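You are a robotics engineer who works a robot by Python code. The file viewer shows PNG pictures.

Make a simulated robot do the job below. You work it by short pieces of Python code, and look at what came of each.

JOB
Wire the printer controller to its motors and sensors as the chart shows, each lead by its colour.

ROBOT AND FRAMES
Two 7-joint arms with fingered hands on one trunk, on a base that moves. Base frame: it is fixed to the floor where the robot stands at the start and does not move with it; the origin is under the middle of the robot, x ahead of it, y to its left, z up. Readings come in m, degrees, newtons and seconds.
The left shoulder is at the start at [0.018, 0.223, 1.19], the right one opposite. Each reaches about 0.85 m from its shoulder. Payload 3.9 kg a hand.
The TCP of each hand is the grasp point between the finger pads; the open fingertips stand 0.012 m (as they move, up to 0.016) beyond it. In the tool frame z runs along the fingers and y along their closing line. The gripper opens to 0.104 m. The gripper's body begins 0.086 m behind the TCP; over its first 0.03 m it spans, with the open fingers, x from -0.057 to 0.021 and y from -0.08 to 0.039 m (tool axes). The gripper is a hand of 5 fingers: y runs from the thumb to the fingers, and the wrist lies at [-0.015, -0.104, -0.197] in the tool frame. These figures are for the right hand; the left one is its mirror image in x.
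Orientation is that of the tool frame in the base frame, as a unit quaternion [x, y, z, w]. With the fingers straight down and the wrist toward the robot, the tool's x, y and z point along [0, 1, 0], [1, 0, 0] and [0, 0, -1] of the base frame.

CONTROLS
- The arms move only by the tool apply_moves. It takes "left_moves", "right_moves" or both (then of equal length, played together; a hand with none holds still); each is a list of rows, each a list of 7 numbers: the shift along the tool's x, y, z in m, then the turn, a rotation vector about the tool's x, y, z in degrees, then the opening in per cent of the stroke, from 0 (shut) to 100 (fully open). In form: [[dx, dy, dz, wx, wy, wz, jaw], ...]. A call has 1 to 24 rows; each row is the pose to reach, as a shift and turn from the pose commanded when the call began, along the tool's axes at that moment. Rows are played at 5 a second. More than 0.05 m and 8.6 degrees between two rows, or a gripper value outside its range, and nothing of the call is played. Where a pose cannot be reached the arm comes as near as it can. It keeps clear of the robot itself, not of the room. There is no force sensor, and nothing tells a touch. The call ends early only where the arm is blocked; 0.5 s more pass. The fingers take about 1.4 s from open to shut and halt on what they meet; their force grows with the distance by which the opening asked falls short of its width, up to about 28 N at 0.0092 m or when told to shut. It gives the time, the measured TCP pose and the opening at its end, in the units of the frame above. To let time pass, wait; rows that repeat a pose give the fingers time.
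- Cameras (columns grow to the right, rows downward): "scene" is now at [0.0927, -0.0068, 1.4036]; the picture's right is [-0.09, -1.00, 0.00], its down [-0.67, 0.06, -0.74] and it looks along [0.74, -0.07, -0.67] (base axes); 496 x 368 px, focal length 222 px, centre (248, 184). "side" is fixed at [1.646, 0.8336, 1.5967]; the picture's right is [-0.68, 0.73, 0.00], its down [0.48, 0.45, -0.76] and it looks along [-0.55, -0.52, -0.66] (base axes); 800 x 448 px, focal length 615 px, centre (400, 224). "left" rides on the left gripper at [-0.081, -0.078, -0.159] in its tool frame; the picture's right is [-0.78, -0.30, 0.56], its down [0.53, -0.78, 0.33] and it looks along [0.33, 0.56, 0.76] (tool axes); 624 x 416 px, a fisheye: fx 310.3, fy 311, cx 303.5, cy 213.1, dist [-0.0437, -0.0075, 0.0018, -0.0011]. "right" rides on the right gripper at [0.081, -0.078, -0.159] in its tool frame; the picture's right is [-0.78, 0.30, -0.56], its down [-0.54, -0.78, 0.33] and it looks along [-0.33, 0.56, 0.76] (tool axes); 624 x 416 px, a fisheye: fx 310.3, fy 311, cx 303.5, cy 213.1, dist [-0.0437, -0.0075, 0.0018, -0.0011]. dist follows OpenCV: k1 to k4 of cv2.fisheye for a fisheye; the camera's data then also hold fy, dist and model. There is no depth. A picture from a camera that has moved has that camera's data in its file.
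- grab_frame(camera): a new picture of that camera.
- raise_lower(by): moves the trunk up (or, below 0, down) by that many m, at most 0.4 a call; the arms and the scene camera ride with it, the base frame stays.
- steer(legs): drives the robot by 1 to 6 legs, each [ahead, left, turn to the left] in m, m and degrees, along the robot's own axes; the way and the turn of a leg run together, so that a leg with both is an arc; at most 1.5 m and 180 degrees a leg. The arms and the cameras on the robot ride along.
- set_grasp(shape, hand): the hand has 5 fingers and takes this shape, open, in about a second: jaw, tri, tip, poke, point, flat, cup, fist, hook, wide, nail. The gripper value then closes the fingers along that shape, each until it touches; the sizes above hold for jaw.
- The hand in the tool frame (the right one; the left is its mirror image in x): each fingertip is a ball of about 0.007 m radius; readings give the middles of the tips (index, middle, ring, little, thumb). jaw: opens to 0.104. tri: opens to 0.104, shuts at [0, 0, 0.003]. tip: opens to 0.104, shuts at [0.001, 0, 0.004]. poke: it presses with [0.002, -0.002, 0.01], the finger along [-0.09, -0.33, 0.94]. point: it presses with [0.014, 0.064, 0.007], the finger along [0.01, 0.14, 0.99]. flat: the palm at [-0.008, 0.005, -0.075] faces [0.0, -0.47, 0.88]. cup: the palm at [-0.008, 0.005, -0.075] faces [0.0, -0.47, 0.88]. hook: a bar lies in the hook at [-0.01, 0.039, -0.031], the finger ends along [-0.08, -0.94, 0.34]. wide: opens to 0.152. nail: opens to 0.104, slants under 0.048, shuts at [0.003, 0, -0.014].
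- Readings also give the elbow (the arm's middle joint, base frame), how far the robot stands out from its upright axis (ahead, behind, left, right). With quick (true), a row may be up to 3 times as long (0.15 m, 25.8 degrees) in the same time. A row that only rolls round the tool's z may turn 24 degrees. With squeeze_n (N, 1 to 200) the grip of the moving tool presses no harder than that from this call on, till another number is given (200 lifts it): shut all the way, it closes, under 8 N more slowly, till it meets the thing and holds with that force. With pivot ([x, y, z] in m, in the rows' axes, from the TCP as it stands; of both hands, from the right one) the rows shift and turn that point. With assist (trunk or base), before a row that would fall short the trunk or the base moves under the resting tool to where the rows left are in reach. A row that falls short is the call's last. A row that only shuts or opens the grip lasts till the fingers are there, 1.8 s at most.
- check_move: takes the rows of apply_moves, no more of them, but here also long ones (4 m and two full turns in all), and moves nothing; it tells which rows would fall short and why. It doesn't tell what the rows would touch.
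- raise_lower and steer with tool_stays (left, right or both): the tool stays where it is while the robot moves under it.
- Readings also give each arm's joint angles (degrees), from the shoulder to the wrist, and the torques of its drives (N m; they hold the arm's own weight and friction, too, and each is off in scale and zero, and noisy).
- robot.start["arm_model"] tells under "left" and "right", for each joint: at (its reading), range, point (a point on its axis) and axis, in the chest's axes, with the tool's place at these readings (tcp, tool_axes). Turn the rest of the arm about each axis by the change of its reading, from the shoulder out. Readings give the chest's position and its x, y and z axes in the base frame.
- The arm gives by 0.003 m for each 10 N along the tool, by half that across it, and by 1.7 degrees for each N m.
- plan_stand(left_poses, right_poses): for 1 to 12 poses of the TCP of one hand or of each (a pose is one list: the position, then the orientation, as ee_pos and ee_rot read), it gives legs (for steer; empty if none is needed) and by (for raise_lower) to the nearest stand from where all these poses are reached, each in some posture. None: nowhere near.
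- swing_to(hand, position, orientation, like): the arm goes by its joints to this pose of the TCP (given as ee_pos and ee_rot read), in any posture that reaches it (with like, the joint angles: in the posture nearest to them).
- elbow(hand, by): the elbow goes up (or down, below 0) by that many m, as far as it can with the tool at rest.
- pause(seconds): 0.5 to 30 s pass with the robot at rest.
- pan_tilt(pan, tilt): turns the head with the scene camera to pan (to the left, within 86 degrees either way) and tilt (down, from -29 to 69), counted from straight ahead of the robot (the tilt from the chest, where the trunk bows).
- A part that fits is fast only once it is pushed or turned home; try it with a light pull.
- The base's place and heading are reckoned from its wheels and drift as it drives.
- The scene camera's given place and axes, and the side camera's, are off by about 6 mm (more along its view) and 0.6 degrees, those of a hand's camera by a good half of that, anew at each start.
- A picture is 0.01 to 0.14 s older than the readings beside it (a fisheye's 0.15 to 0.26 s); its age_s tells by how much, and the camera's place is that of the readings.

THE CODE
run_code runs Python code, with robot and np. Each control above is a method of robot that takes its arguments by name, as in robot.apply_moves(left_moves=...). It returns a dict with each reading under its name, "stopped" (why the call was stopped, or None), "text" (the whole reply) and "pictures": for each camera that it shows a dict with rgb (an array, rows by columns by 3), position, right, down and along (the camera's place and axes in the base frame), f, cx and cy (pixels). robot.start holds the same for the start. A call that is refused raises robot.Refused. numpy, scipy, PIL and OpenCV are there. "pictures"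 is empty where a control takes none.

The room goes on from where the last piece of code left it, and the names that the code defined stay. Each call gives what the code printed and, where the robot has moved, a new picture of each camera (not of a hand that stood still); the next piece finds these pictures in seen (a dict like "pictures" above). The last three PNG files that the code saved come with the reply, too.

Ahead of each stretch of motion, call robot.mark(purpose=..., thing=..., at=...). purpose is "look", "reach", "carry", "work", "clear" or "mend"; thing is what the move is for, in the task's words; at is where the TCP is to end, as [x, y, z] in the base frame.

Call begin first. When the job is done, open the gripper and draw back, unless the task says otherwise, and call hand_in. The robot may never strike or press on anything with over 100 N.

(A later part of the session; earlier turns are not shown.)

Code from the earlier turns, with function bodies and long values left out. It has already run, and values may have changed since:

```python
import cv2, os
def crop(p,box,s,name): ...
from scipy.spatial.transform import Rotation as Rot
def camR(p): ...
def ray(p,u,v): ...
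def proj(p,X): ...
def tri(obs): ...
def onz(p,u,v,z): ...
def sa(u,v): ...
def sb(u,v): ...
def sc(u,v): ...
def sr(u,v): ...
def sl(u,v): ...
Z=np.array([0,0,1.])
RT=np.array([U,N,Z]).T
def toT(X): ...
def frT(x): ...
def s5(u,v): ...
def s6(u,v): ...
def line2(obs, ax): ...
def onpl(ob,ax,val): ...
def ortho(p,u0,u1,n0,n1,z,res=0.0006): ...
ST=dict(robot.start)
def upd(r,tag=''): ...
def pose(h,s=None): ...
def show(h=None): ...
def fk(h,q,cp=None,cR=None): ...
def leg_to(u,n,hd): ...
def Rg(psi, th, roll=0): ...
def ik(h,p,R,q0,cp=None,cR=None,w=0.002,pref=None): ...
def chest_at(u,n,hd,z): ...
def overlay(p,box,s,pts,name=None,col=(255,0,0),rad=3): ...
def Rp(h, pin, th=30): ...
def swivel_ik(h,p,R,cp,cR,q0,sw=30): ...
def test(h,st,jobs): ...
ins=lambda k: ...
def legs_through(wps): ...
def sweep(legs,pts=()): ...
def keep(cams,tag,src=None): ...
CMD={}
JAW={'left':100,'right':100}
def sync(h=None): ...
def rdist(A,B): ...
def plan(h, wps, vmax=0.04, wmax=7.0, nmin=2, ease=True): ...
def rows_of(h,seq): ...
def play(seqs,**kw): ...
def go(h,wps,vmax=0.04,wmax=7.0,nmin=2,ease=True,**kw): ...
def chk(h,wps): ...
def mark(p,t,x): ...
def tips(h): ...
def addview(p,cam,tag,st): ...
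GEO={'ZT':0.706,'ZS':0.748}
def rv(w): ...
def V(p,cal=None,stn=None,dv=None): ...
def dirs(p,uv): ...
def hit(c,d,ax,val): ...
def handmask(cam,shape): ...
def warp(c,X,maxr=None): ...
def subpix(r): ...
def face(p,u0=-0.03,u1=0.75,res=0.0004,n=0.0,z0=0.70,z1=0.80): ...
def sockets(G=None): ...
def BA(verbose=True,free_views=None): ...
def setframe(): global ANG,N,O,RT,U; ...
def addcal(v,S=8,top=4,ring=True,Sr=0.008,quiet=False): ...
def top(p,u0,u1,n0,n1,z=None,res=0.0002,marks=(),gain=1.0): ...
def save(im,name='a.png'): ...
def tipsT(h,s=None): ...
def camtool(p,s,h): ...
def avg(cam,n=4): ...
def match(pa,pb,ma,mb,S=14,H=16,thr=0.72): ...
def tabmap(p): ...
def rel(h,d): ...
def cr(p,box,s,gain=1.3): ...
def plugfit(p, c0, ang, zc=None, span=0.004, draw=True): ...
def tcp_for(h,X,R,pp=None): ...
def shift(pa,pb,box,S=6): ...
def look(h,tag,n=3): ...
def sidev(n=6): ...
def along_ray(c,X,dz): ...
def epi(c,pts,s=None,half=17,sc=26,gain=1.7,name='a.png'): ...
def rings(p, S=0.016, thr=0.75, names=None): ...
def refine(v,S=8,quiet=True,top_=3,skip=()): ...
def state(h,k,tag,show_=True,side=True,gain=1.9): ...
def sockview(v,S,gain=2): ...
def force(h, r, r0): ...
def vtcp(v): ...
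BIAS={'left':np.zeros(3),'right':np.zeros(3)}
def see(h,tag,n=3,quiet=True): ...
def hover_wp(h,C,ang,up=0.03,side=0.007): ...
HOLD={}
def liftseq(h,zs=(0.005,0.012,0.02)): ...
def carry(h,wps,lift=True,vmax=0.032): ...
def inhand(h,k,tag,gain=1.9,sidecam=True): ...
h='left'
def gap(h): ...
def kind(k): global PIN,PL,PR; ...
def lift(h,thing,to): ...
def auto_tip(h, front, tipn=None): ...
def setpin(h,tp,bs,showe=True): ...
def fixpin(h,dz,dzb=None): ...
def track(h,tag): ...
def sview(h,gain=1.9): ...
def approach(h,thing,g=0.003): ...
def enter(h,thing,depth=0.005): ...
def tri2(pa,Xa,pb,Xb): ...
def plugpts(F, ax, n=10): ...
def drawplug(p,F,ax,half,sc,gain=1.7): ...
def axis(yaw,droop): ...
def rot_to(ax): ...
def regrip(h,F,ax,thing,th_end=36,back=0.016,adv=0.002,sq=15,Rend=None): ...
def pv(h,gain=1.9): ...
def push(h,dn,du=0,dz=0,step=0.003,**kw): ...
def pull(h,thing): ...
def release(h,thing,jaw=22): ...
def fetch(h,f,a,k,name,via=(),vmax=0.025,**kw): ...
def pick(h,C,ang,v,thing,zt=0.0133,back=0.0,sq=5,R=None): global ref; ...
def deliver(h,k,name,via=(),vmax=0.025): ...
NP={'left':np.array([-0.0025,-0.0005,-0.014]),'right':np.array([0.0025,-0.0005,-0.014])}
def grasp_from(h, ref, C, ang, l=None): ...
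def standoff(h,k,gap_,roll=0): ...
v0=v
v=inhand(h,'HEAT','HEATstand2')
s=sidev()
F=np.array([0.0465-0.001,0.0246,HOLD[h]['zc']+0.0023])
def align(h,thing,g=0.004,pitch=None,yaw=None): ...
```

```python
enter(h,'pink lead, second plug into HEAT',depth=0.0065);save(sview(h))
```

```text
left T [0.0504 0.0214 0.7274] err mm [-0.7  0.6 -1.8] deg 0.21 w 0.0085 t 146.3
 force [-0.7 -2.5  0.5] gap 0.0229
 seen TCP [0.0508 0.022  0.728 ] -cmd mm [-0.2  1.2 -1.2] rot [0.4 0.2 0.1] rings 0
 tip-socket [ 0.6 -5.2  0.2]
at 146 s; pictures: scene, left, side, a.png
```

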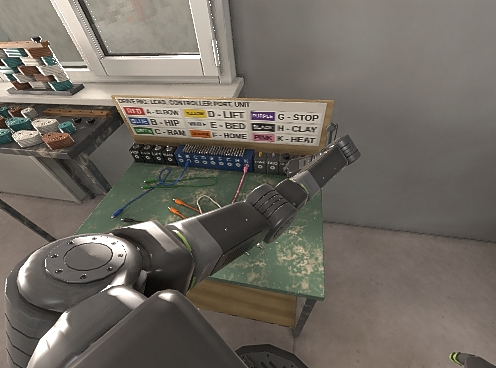

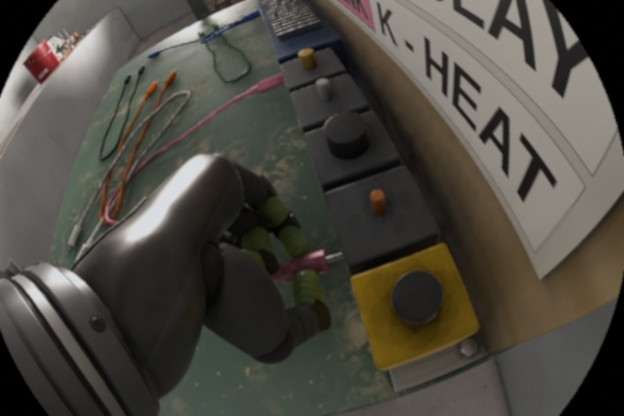

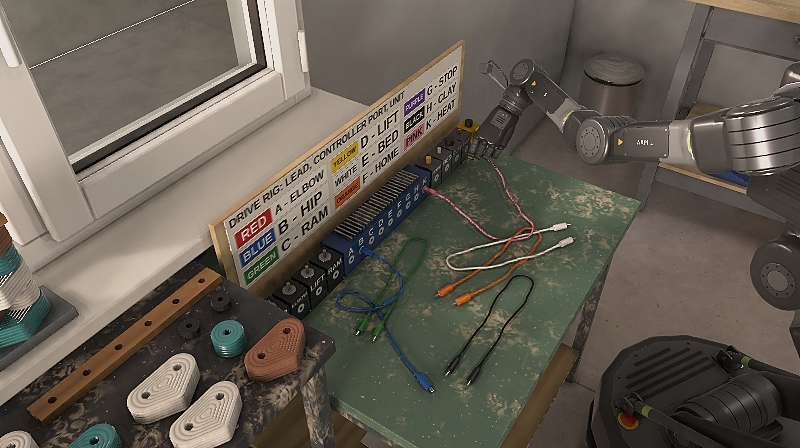

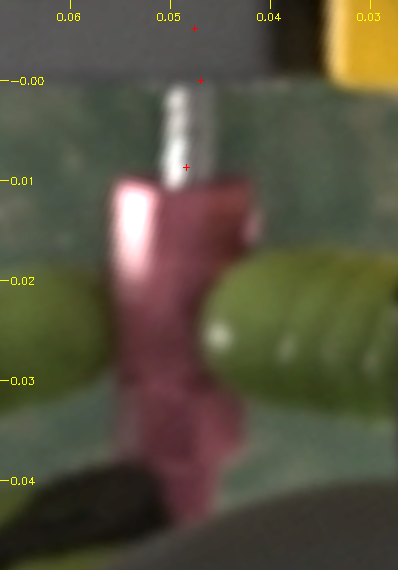

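```python
i0=pv(h);r=play({h:[(*CMD[h],0)]},squeeze_n=14);print(gap(h),r['left_fingertips'][0],r['left_fingertips'][4]);HOLD[h]['v']=see(h,'firm',2);i1=pv(h);ims=[i0,i1]
if gap(h)>0.02: ims.append(push(h,0.005,dz=-0.0005))
save(np.hstack(ims))
```

```text
left T [0.0493 0.0219 0.7284] err mm [-1.7  1.1 -0.8] deg 0.33 w 0.0078 t 147.1
0.0218 [-0.0028, 0.0096, -0.0144] [-0.0033, -0.0121, -0.0165]
 seen TCP [0.0498 0.0215 0.7271] -cmd mm [-1.2  0.7 -2.1] rot [ 0.2  0.1 -0. ] rings 0
 left T [0.0476 0.0171 0.7285] err mm [-3.5  1.3 -0.2] deg 0.38 w 0.0075 t 147.8
 force [ 0.9 -4.3  0.1] gap 0.0218 [-0.0028, 0.0096, -0.0144] [-0.0032, -0.0122, -0.0147]
 seen TCP [0.0499 0.0174 0.7264] -cmd mm [-1.2  1.6 -2.3] rot [ 0.2 -0.   0. ] rings 0
at 148 s; pictures: scene, left, side, a.png
```

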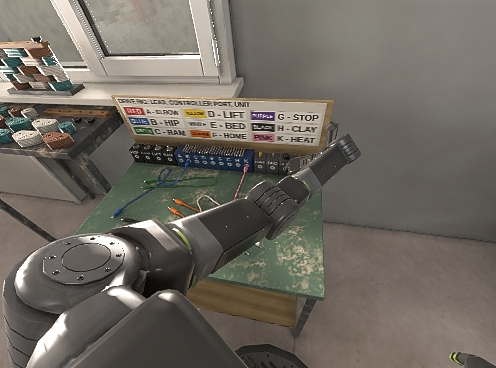

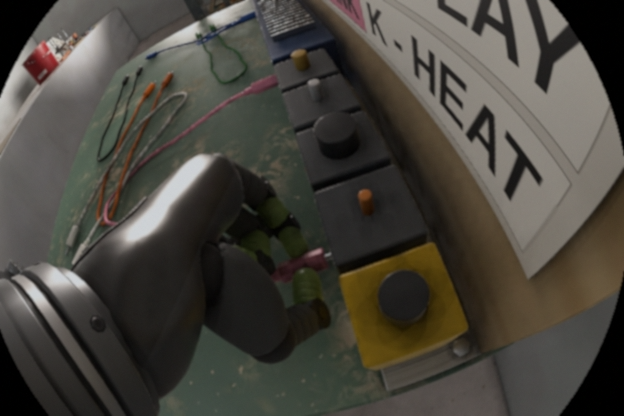

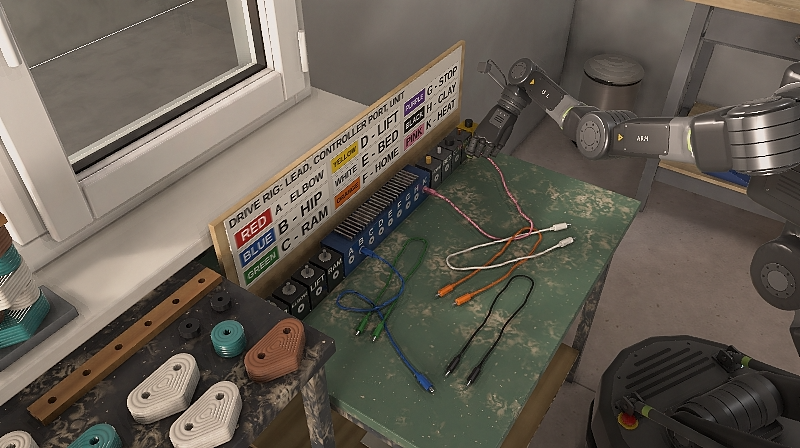

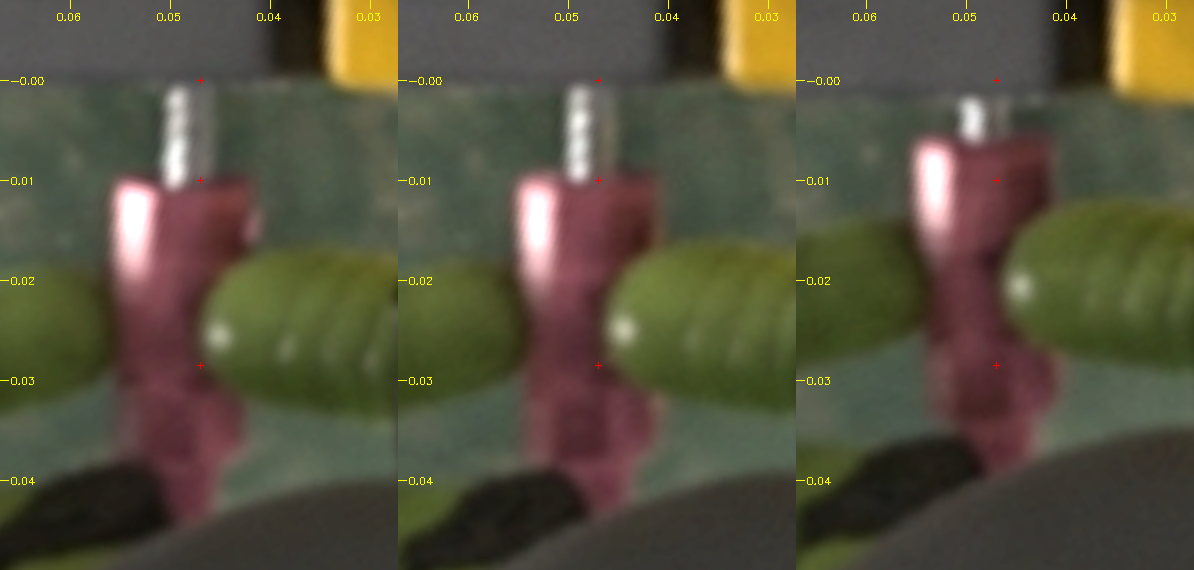

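```python
ims=[push(h,0.007,dz=-0.0005,squeeze_n=22)]
if gap(h)>0.0185: ims.append(push(h,0.005))
save(np.hstack(ims))
```

```text
left T [0.0474 0.0143 0.7282] err mm [-3.6  5.5  0. ] deg 0.38 w 0.0068 t 148.9
 force [  0.8 -11.6  -1.5] gap 0.0212 [-0.0028, 0.0096, -0.0144] [-0.0008, -0.0115, -0.0155]
 seen TCP [0.0496 0.0146 0.7262] -cmd mm [-1.5  5.8 -1.9] rot [ 0.4 -0.  -0. ] rings 0
 left T [0.0468 0.0093 0.7292] err mm [-4.2  5.5  1. ] deg 0.29 w 0.0069 t 149.8
 force [ -0.7 -13.   -1.9] gap 0.0212 [-0.0028, 0.0096, -0.0144] [-0.0008, -0.0115, -0.0155]
 seen TCP [0.05   0.0099 0.7262] -cmd mm [-1.1  6.1 -2. ] rot [ 0.2 -0.1 -0.1] rings 0
at 150 s; pictures: scene, left, side, a.png
```

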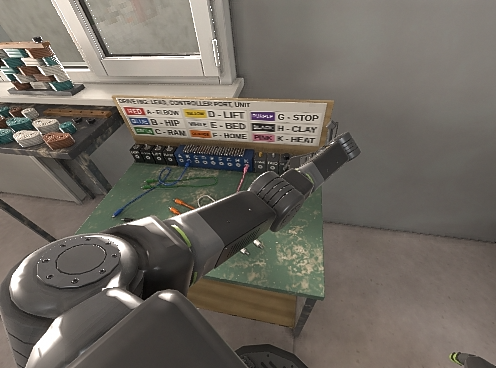

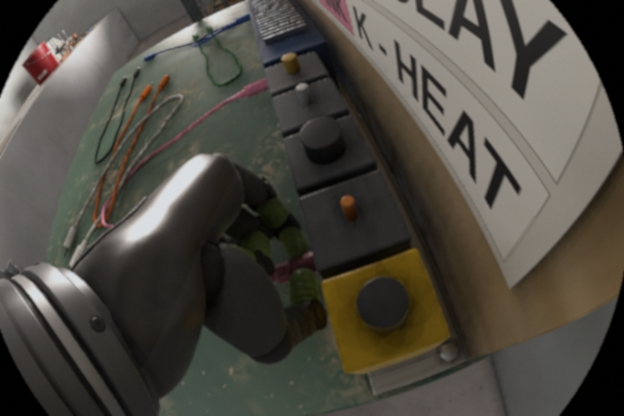

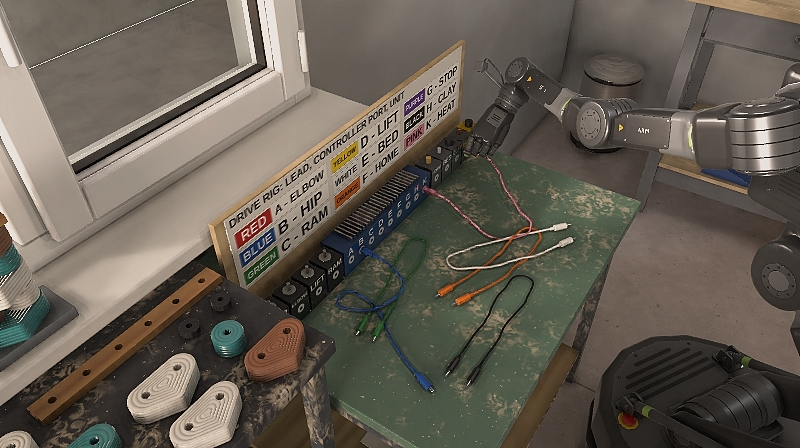

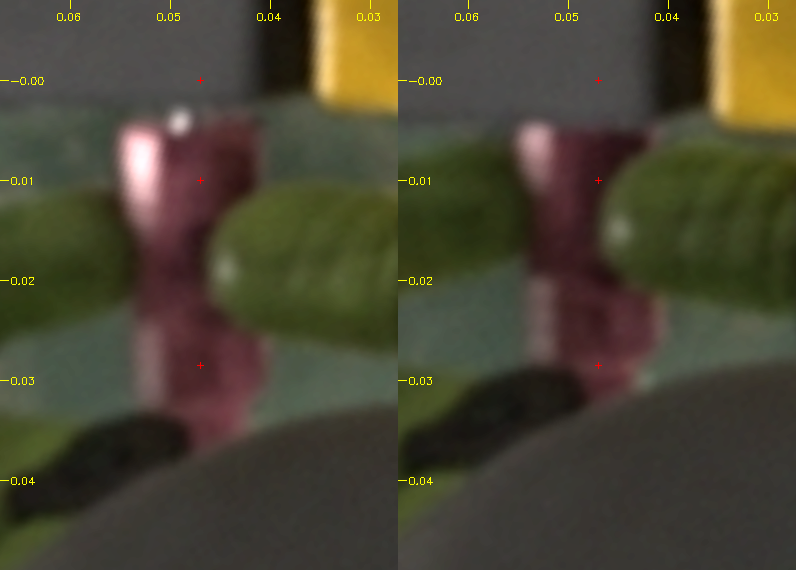

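```python
ims=[push(h,0.0035)]
ims.append(pull(h,'the pink plug in HEAT'));save(np.hstack(ims))
```

```text
left T [0.0482 0.0054 0.7275] err mm [-2.9  5.1 -0.7] deg 0.19 w 0.007 t 150.6
 force [ -1.  -18.   -3.2] gap 0.0207 [-0.0035, 0.0092, -0.0125] [0.0014, -0.0107, -0.0157]
 seen TCP [0.0491 0.0062 0.7263] -cmd mm [-1.9  5.9 -1.8] rot [ 0.3 -0.   0.1] rings 0
 left T [0.0492 0.0092 0.729 ] err mm [-2.3 -2.6 -0.3] deg 0.41 w 0.0056 t 151.9
 pull force [3.3 7.  1.7] gap 0.0215
 seen TCP [0.0499 0.0091 0.7272] -cmd mm [-1.5 -2.7 -2.2] rot [ 0.   0.1 -0.3] rings 0
at 152 s; pictures: scene, side, a.png
```

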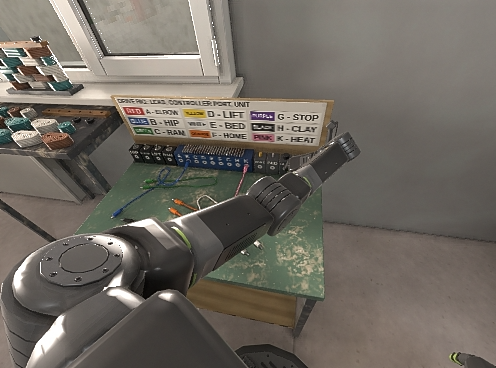

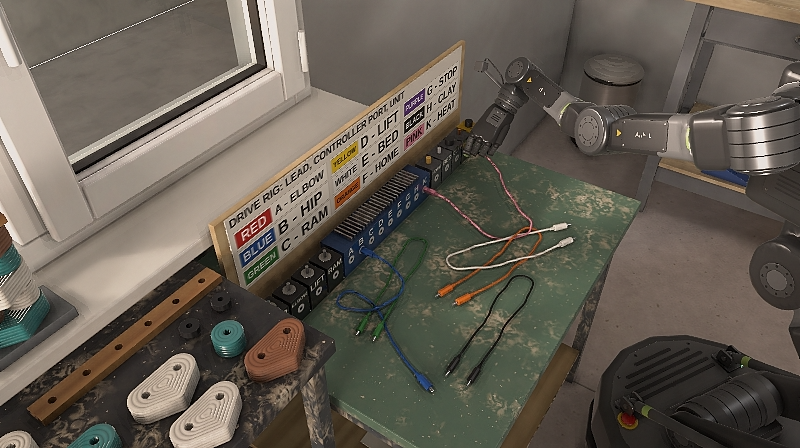

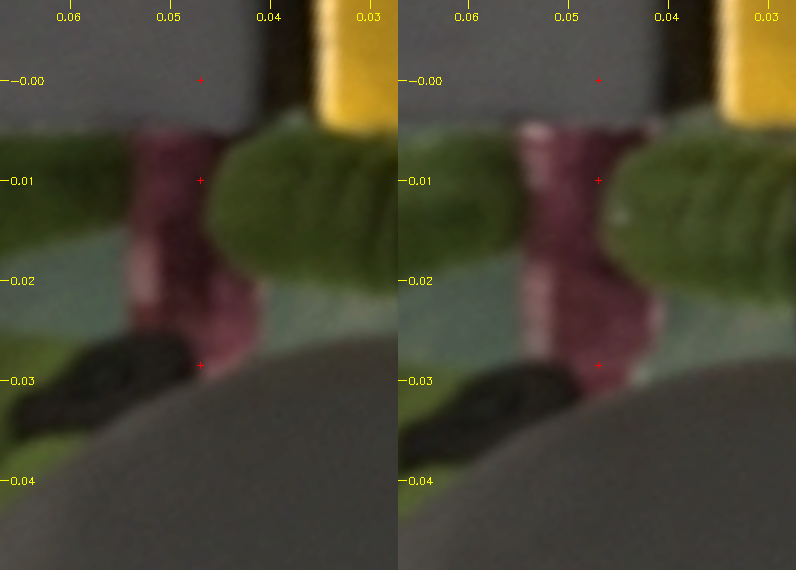

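```python
THN=32
def hover_wp(h,C,ang,up=0.028,side=0.006,th=None,back=0.004,R=None):
    R=Rp(h,ang,THN if th is None else th) if R is None else R;y=RT.T@R[:,1];d=np.array([np.cos(np.radians(ang)),np.sin(np.radians(ang)),0])
    return (frT(np.array(C)-y*side-d*back+[0,0,up]-BIAS[h])-R@NP[h],R,22)
def nwp(h,X,ang,jaw,th=None,R=None):
    R=Rp(h,ang,THN if th is None else th) if R is None else R;return (frT(X)-R@NP[h],R,jaw)
s=sidev();f=plugfit(s,(0.153,0.293),148,span=0.006);d_=np.array([np.cos(np.radians(f[1])),np.sin(np.radians(f[1])),0]);C=f[0]-d_*0.003
w0=release(h,'pink lead, second plug',jaw=20)
w=[w0,nwp(h,[0.10,0.16,0.80],215,22),hover_wp(h,C,f[1])]
chk(h,w);mark('reach','white lead, first plug',w[-1][0]);go(h,w);show(h);a=see(h,'hover');f2=plugfit(a,C[:2],f[1]);save(np.hstack([f[2],f2[2]]))
```

```text
plug [0.1509 0.2946 0.7048] pin 139.2 score 0.85
 left T [0.0502 0.0101 0.7289] err mm [-1.2 -0.2 -0.4] deg 0.15 w 0.008 t 152.6
every row is in reach
 left T [0.1561 0.298  0.7203] err mm [-1.2  0.7  0.3] deg 0.3 w 0.023 t 158.7
left T [0.1561 0.298  0.7203] w 0.023 q [-18.8, 85.1, -17.3, 117.4, 102.3, -11.5, 0.6] elb [0.5304 0.4204 1.0591]
base [0.0792 0.7335] -120.5 chest [0.0796 0.7309 1.1004] stop None t 158.7
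 seen TCP [0.1568 0.298  0.7206] -cmd mm [-0.6  0.7  0.7] rot [0.1 0.  0.2] rings 5
 plug [0.1524 0.2942 0.7048] pin 139.6 score 0.61
at 159 s; pictures: scene, left, side, a.png
```

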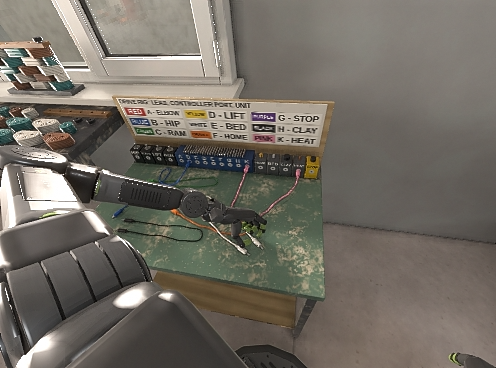

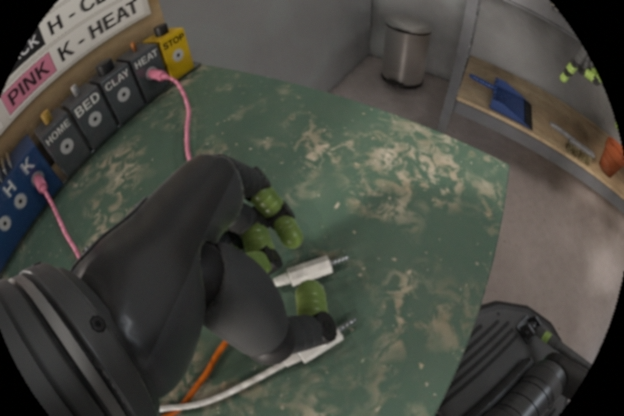

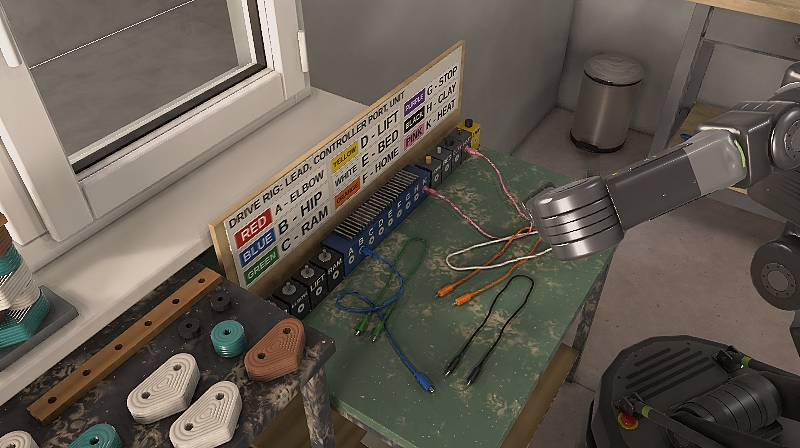

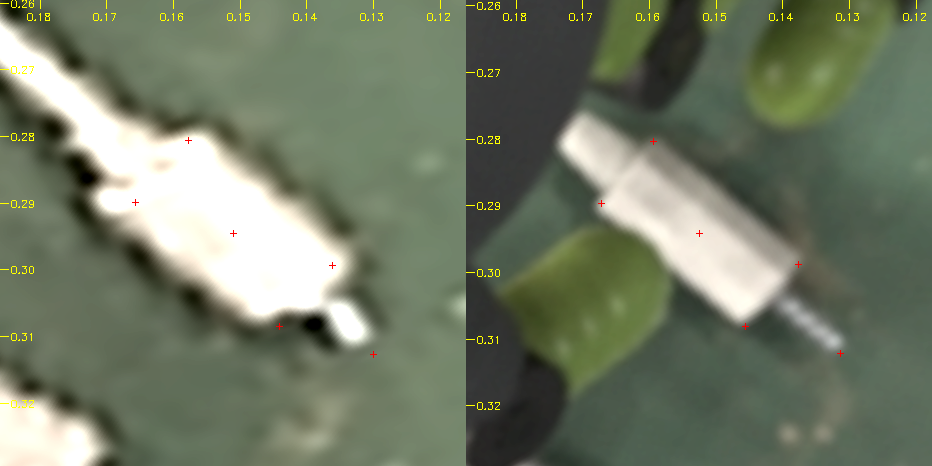

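```python
import inspect
show();print(a['bias'],f2[0],f2[1],JAW)
save(np.clip(a['rgb']*1.3,0,255).astype(np.uint8),'a.png');save(f2[2],'b.png')
s=sidev();save(top(s,-0.05,0.78,-0.05,0.43,res=0.0007,gain=1.3),'c.png')
```

```text
left T [0.1561 0.298  0.7203] w 0.023 q [-18.8, 85.1, -17.3, 117.4, 102.3, -11.5, 0.6] elb [0.5304 0.4204 1.0591]
right T [-0.2349  0.5441  0.756 ] w 0.1041 q [-5.3, 1.0, -8.8, 143.5, -5.6, -99.2, 6.2] elb [-0.1153  0.8519  0.7749]
base [0.0792 0.7335] -120.5 chest [0.0796 0.7309 1.1004] stop None t 158.7
[-0.0006  0.0007  0.0007] [0.1524 0.2942 0.7048] 139.58314500331886 {'left': 22.0, 'right': 100}
at 159 s; pictures: a.png, b.png, c.png
```

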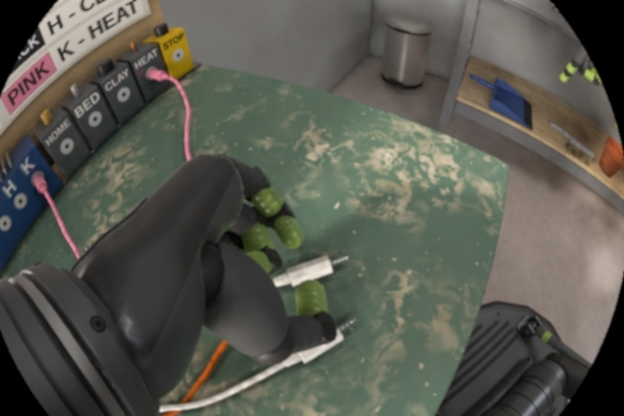

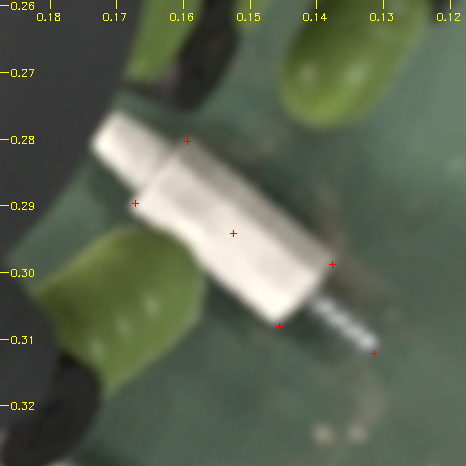

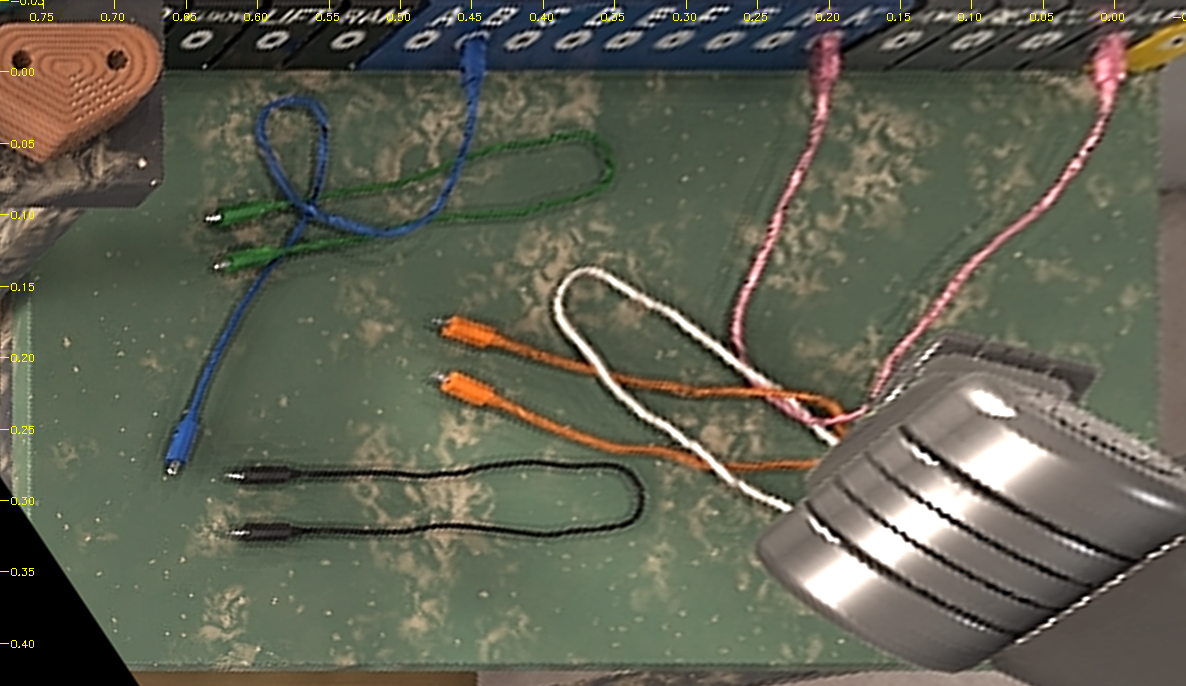

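```python
def npick(h,f,a,thing,back=0.004,R=None,dz=0.0,jaw=22):
    C,ang=f[0],f[1];R=Rp(h,ang,THN) if R is None else R;d=np.array([np.cos(np.radians(ang)),np.sin(np.radians(ang)),0])
    G=C-d*back;G[2]=GEO['ZT']+0.0065+dz;b=0.6*a['bias']+0.4*BIAS[h];p=frT(G-b)-R@NP[h];mark('reach',thing,p);r0=dict(ST)
    r=play({h:[(p+Z*0.014,R,jaw),(p+Z*0.005,R,jaw),(p,R,jaw)]});print(' table force',force(h,r,r0))
    r=play({h:[(p,R,0),(p,R,0)]},squeeze_n=5);print(' gap',gap(h));ref=see(h,'ref')
    return ref
def nlift(h,f,ref,thing,n=4):
    R=CMD[h][1];mark('carry',thing,rel(h,[0,0,0.008*n]));play({h:[(rel(h,[0,0,0.008*(i+1)]),R,0) for i in range(n)]});l=see(h,'lift');print(' gap',gap(h))
    grasp_from(h,ref,f[0],f[1],l);return l
h='left';kind('jack')
ref=npick(h,f2,a,'white plug')
if 0.02<gap(h)<0.03:
    l=nlift(h,f2,ref,'white plug');save(HOLD[h]['im'],'b.png');save(np.clip(l['rgb']*1.3,0,255).astype(np.uint8),'a.png')
else: save(np.clip(ref['rgb']*1.3,0,255).astype(np.uint8),'a.png')
```

```text
left T [0.1517 0.2936 0.6953] err mm [-0.4 -0.5  3.5] deg 0.81 w 0.023 t 159.8
 table force [ 1.9  1.4 -5.8]
 left T [0.1505 0.2911 0.6954] err mm [-1.5 -3.1  3.6] deg 0.84 w 0.008 t 161.7
 gap 0.0224
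 seen TCP [0.1505 0.2923 0.6954] -cmd mm [-1.5 -1.8  3.6] rot [-0.6 -0.1 -0.6] rings 4
 left T [0.1536 0.2943 0.7239] err mm [1.6 0.2 0.1] deg 0.17 w 0.0075 t 163.6
 seen TCP [0.1514 0.2947 0.7236] -cmd mm [-0.7  0.6 -0.2] rot [ 0.1  0.  -0.2] rings 5
 gap 0.0239
 plug [0.1542 0.295  0.7335] pin 142.0 score 0.42
 in tool [-0.0036 -0.0021 -0.0093] [-0.8465  0.0464  0.5303]
at 164 s; pictures: scene, left, side, b.png, a.png
```

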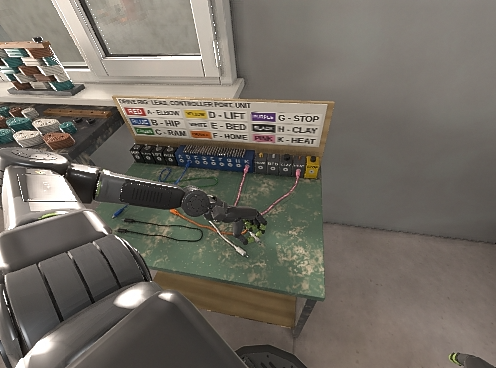

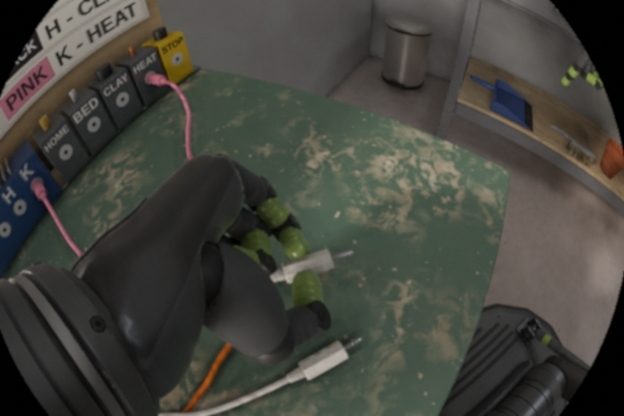

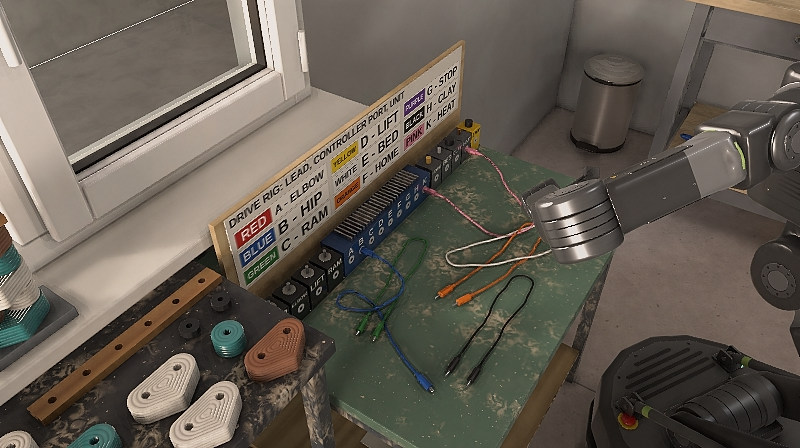

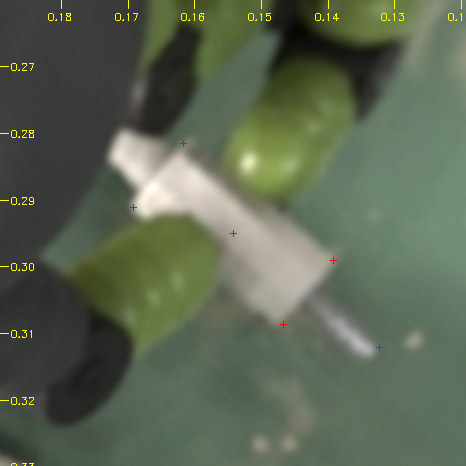

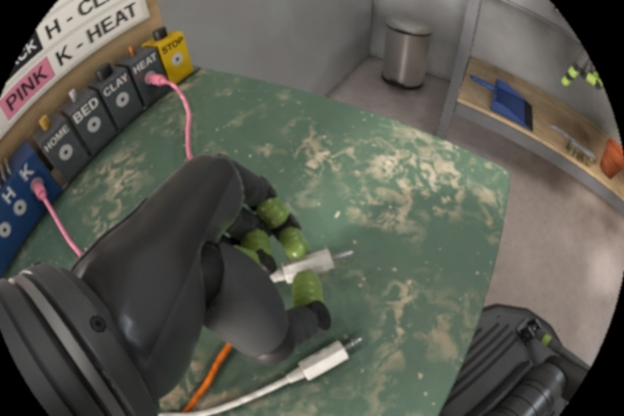

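```python
H=HOLD[h];p_,Rt_=vtcp(l);H['at']=Rt_.T@np.array([np.cos(np.radians(137)),np.sin(np.radians(137)),0])
so=standoff(h,'E',0.011,roll=0)
via=[nwp(h,[0.185,0.275,0.775],175,0),nwp(h,[0.29,0.17,0.79],235,0),nwp(h,[0.365,0.075,0.757],268,0)]
chk(h,via+[so]);print(toT(so[0]))
```

```text
every row is in reach
[0.379  0.0366 0.7293]
at 164 s; pictures: scene, side
```

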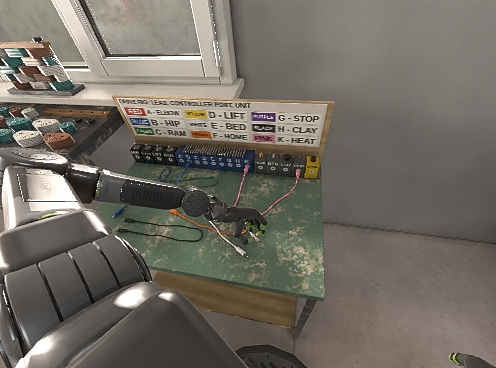

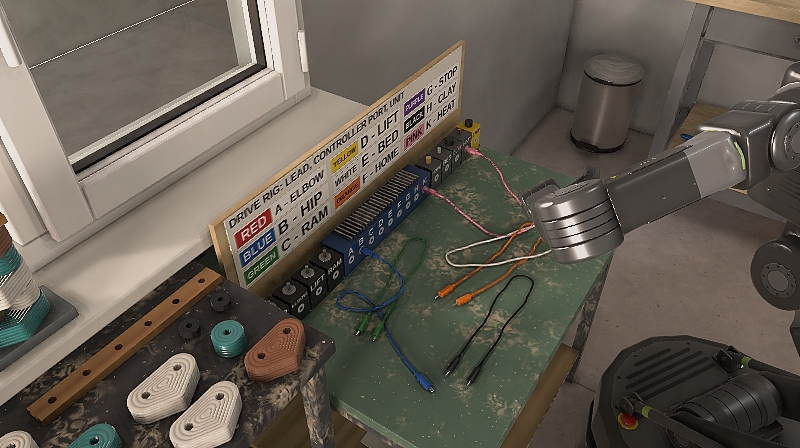

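```python
mark('carry','white plug to port E',so[0]);r=carry(h,via+[so],lift=False,vmax=0.028);print(gap(h));show(h);v=inhand(h,'E','E0')
```

```text
left T [0.3772 0.0351 0.7293] err mm [-1.8 -1.5 -0. ] deg 0.45 w 0.0074 t 169.2
0.0239
left T [0.3772 0.0351 0.7293] w 0.0074 q [19.3, 27.2, 14.8, 88.3, -21.5, -90.1, 111.5] elb [0.3407 0.4318 0.8192]
base [0.0792 0.7335] -120.5 chest [0.0776 0.7296 1.098 ] stop None t 169.2
 seen TCP [0.3762 0.0362 0.7292] -cmd mm [-2.8 -0.4 -0.1] rot [ 0.3 -0.1 -0.2] rings 7
 socket [0.3753 0.     0.7388] assumed plug z 0.7389 w 0.0074 [-0.004, 0.0108, -0.0136] [-0.0023, -0.013, -0.0148]
at 171 s; pictures: scene, left, side, a.png
```

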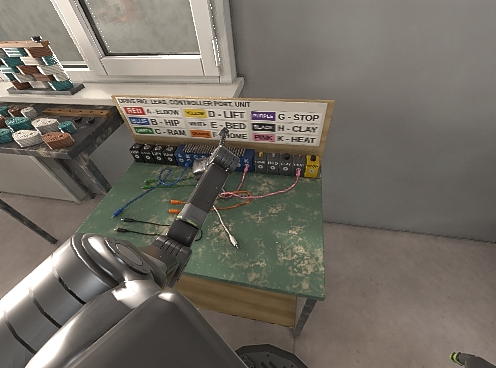

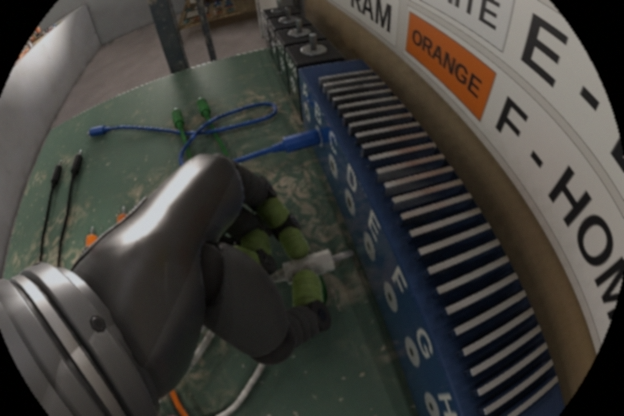

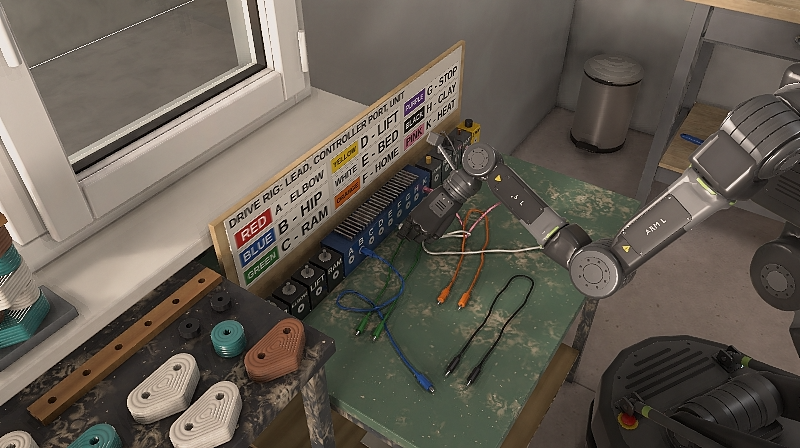

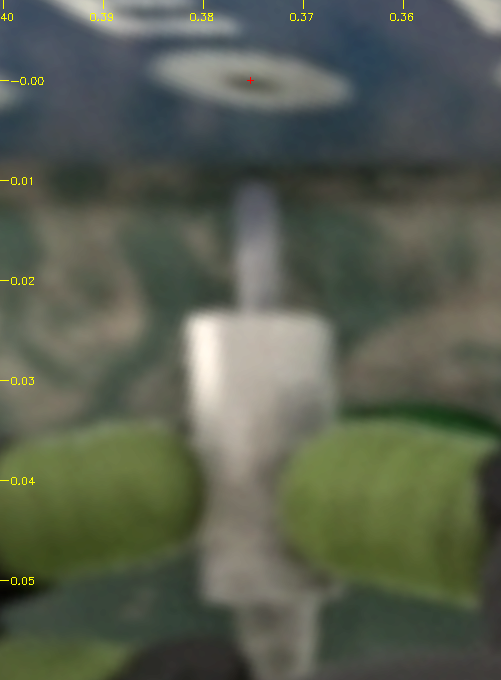

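```python
setpin(h,(256,180),(259,314))
```

```text
at 173 s; pictures: a.png
```

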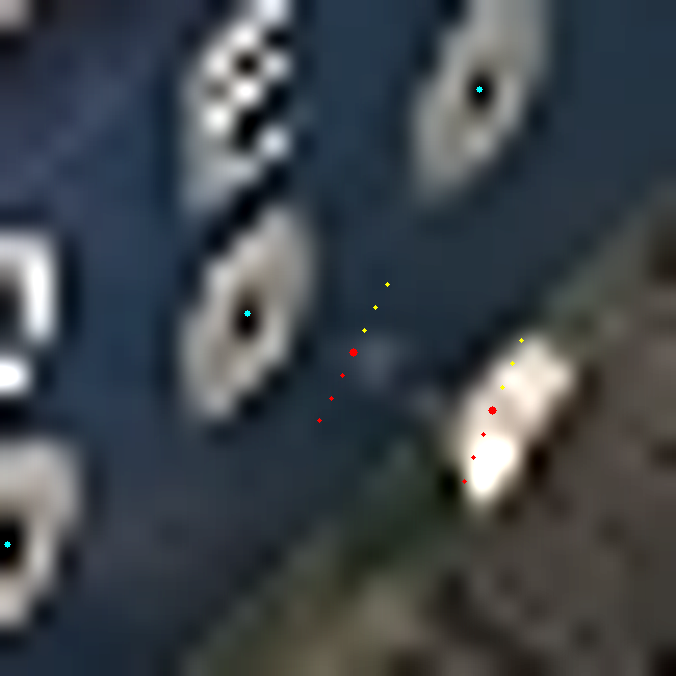

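```python
box=(265,225,375,305)
ims=[cr(x,box,6,g_) for x,g_ in((ref,1.3),(v,2.0))]
for im in ims:
    for y in range(0,480,60): cv2.line(im,(0,y),(660,y),(255,255,0),1)
save(np.vstack(ims),'b.png')
s=sidev(10);q=proj(V(s),H['base']).round().astype(int);save(cr(s,(q[0]-25,q[1]-20,q[0]+35,q[1]+25),14,2.6),'a.png')
```

```text
at 173 s; pictures: b.png, a.png
```

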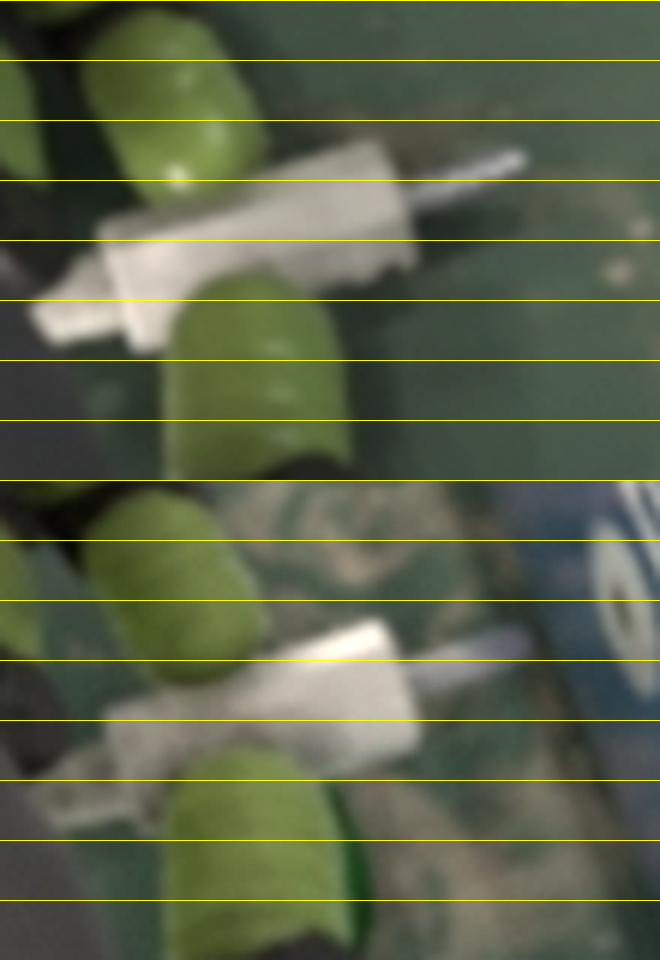

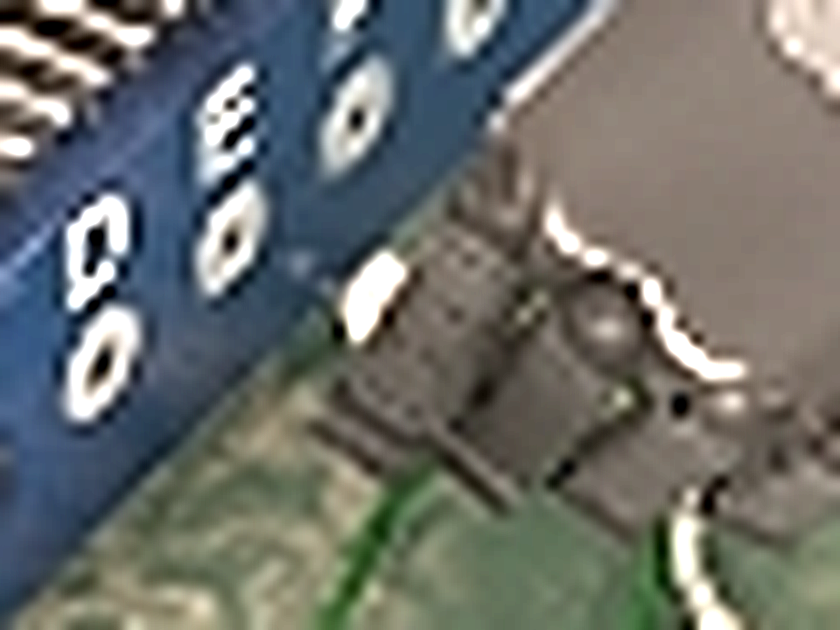

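```python
fixpin(h,0.0,0.0);align(h,'white plug to port E',g=0.004,yaw=2.0,pitch=0.5)
```

```text
tip-socket [-0.6 10.   0.1]
 yaw,pitch 1.3 0.0
 left T [0.3797 0.0306 0.7294] err mm [-0.8 -0.1 -0.1] deg 0.25 w 0.0074 t 173.8
 seen TCP [0.3789 0.0311 0.729 ] -cmd mm [-1.6  0.5 -0.5] rot [-0.1  0.1  0.1] rings 7
 tip-socket [ 1.3  4.9 -0.2]
at 174 s; pictures: scene, left, side, a.png
```

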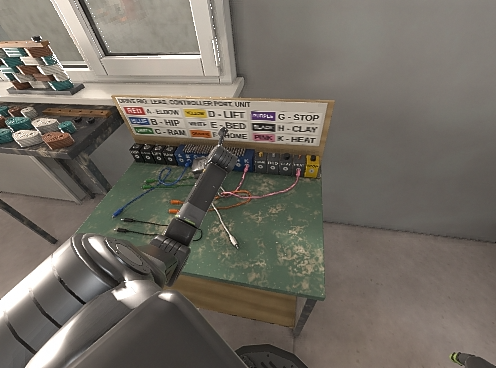

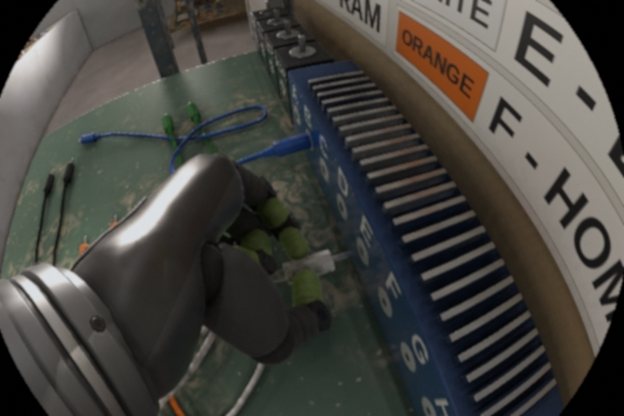

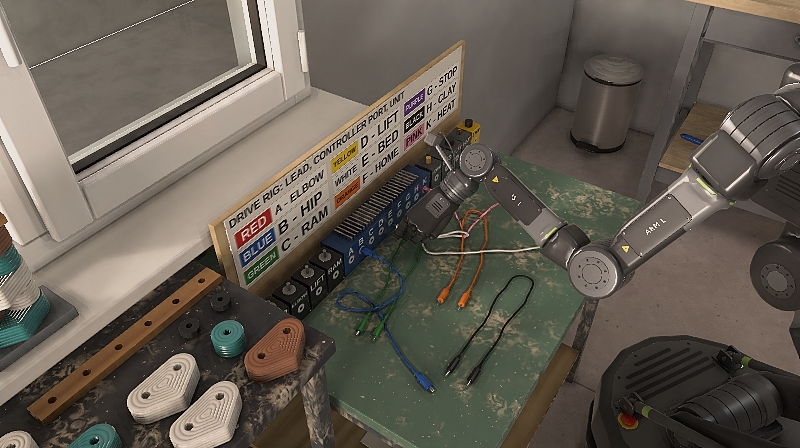

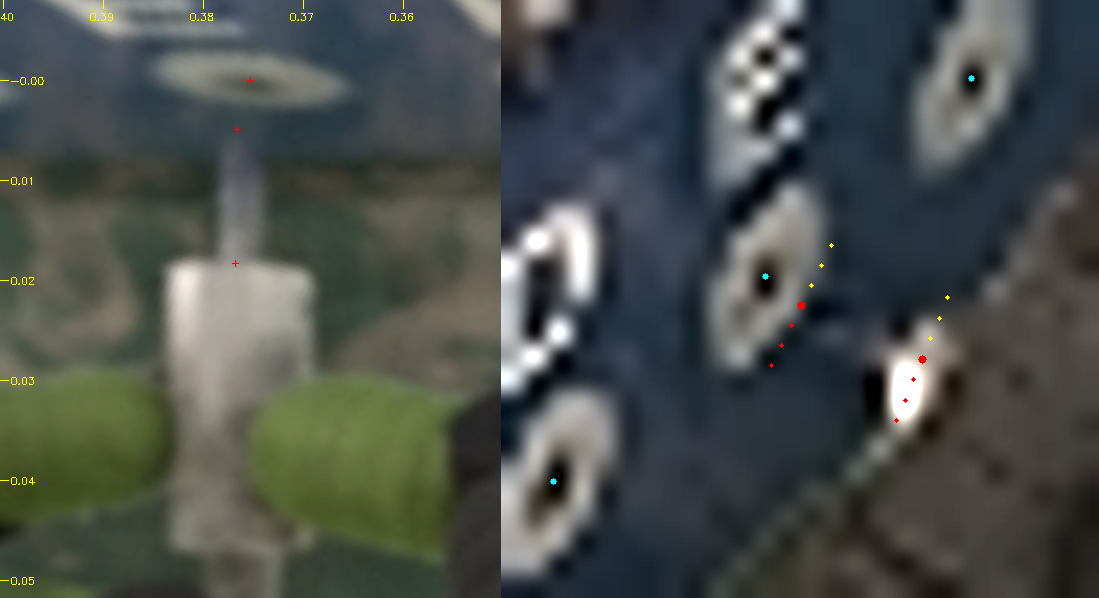

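```python
H['e']=H['e']+np.array([-0.0002,0,-0.0005]);enter(h,'white plug into port E',depth=0.0065);save(sview(h))
```

```text
left T [0.3789 0.0195 0.7296] err mm [-0.5  0.3 -0.5] deg 0.25 w 0.0075 t 175.0
 force [ 0.3 -4.5 -0.4] gap 0.0229
 seen TCP [0.3781 0.0211 0.7292] -cmd mm [-1.2  1.8 -0.9] rot [-0.   0.   0.1] rings 1
 tip-socket [ 0.6 -5.1  0. ]
at 175 s; pictures: scene, left, side, a.png
```

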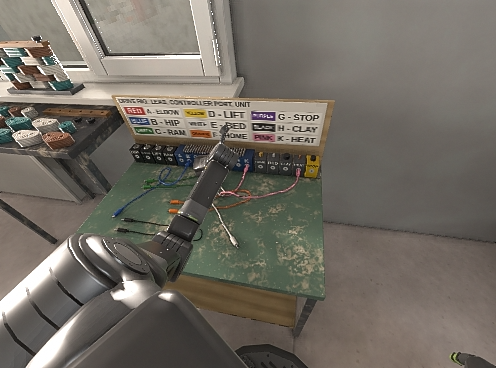

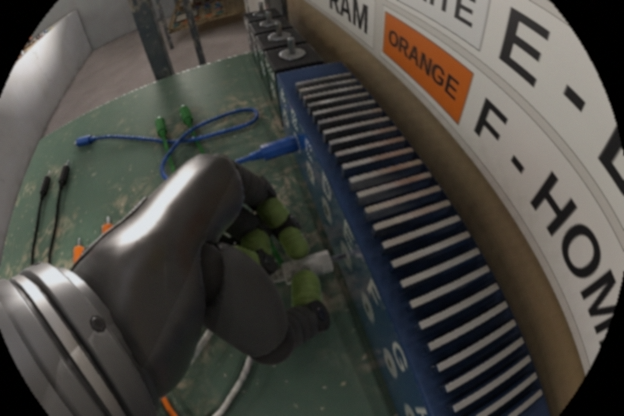

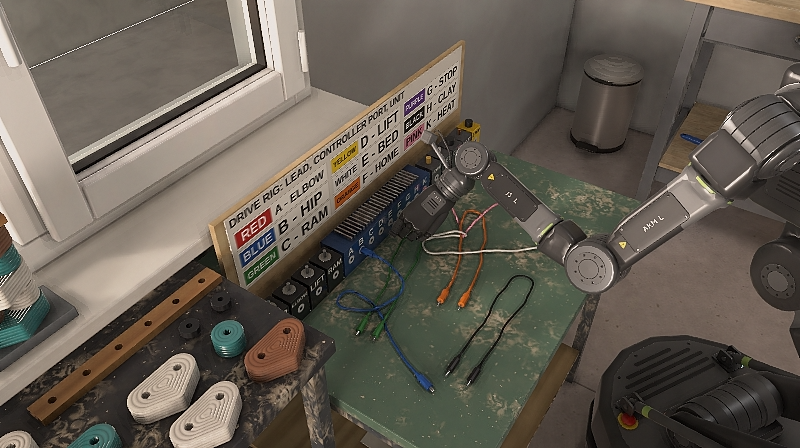

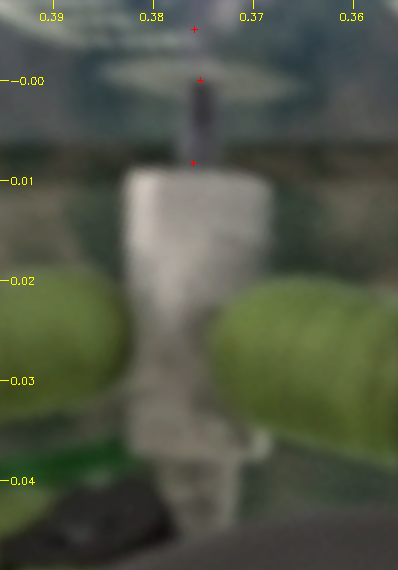

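```python
mark('work','press white plug home in E',rel(h,[0,-0.014,0]));i1=push(h,0.006,squeeze_n=14);save(i1)
```

```text
left T [0.3794 0.0165 0.729 ] err mm [ 0.   3.3 -1.1] deg 0.21 w 0.0067 t 175.9
 force [-0.1 -7.2  0.1] gap 0.0222 [-0.0033, 0.009, -0.0138] [-0.0009, -0.013, -0.0158]
 seen TCP [0.378  0.0156 0.73  ] -cmd mm [-1.3  2.4 -0.1] rot [-0.1  0.   0.2] rings 1
at 176 s; pictures: scene, left, side, a.png
```

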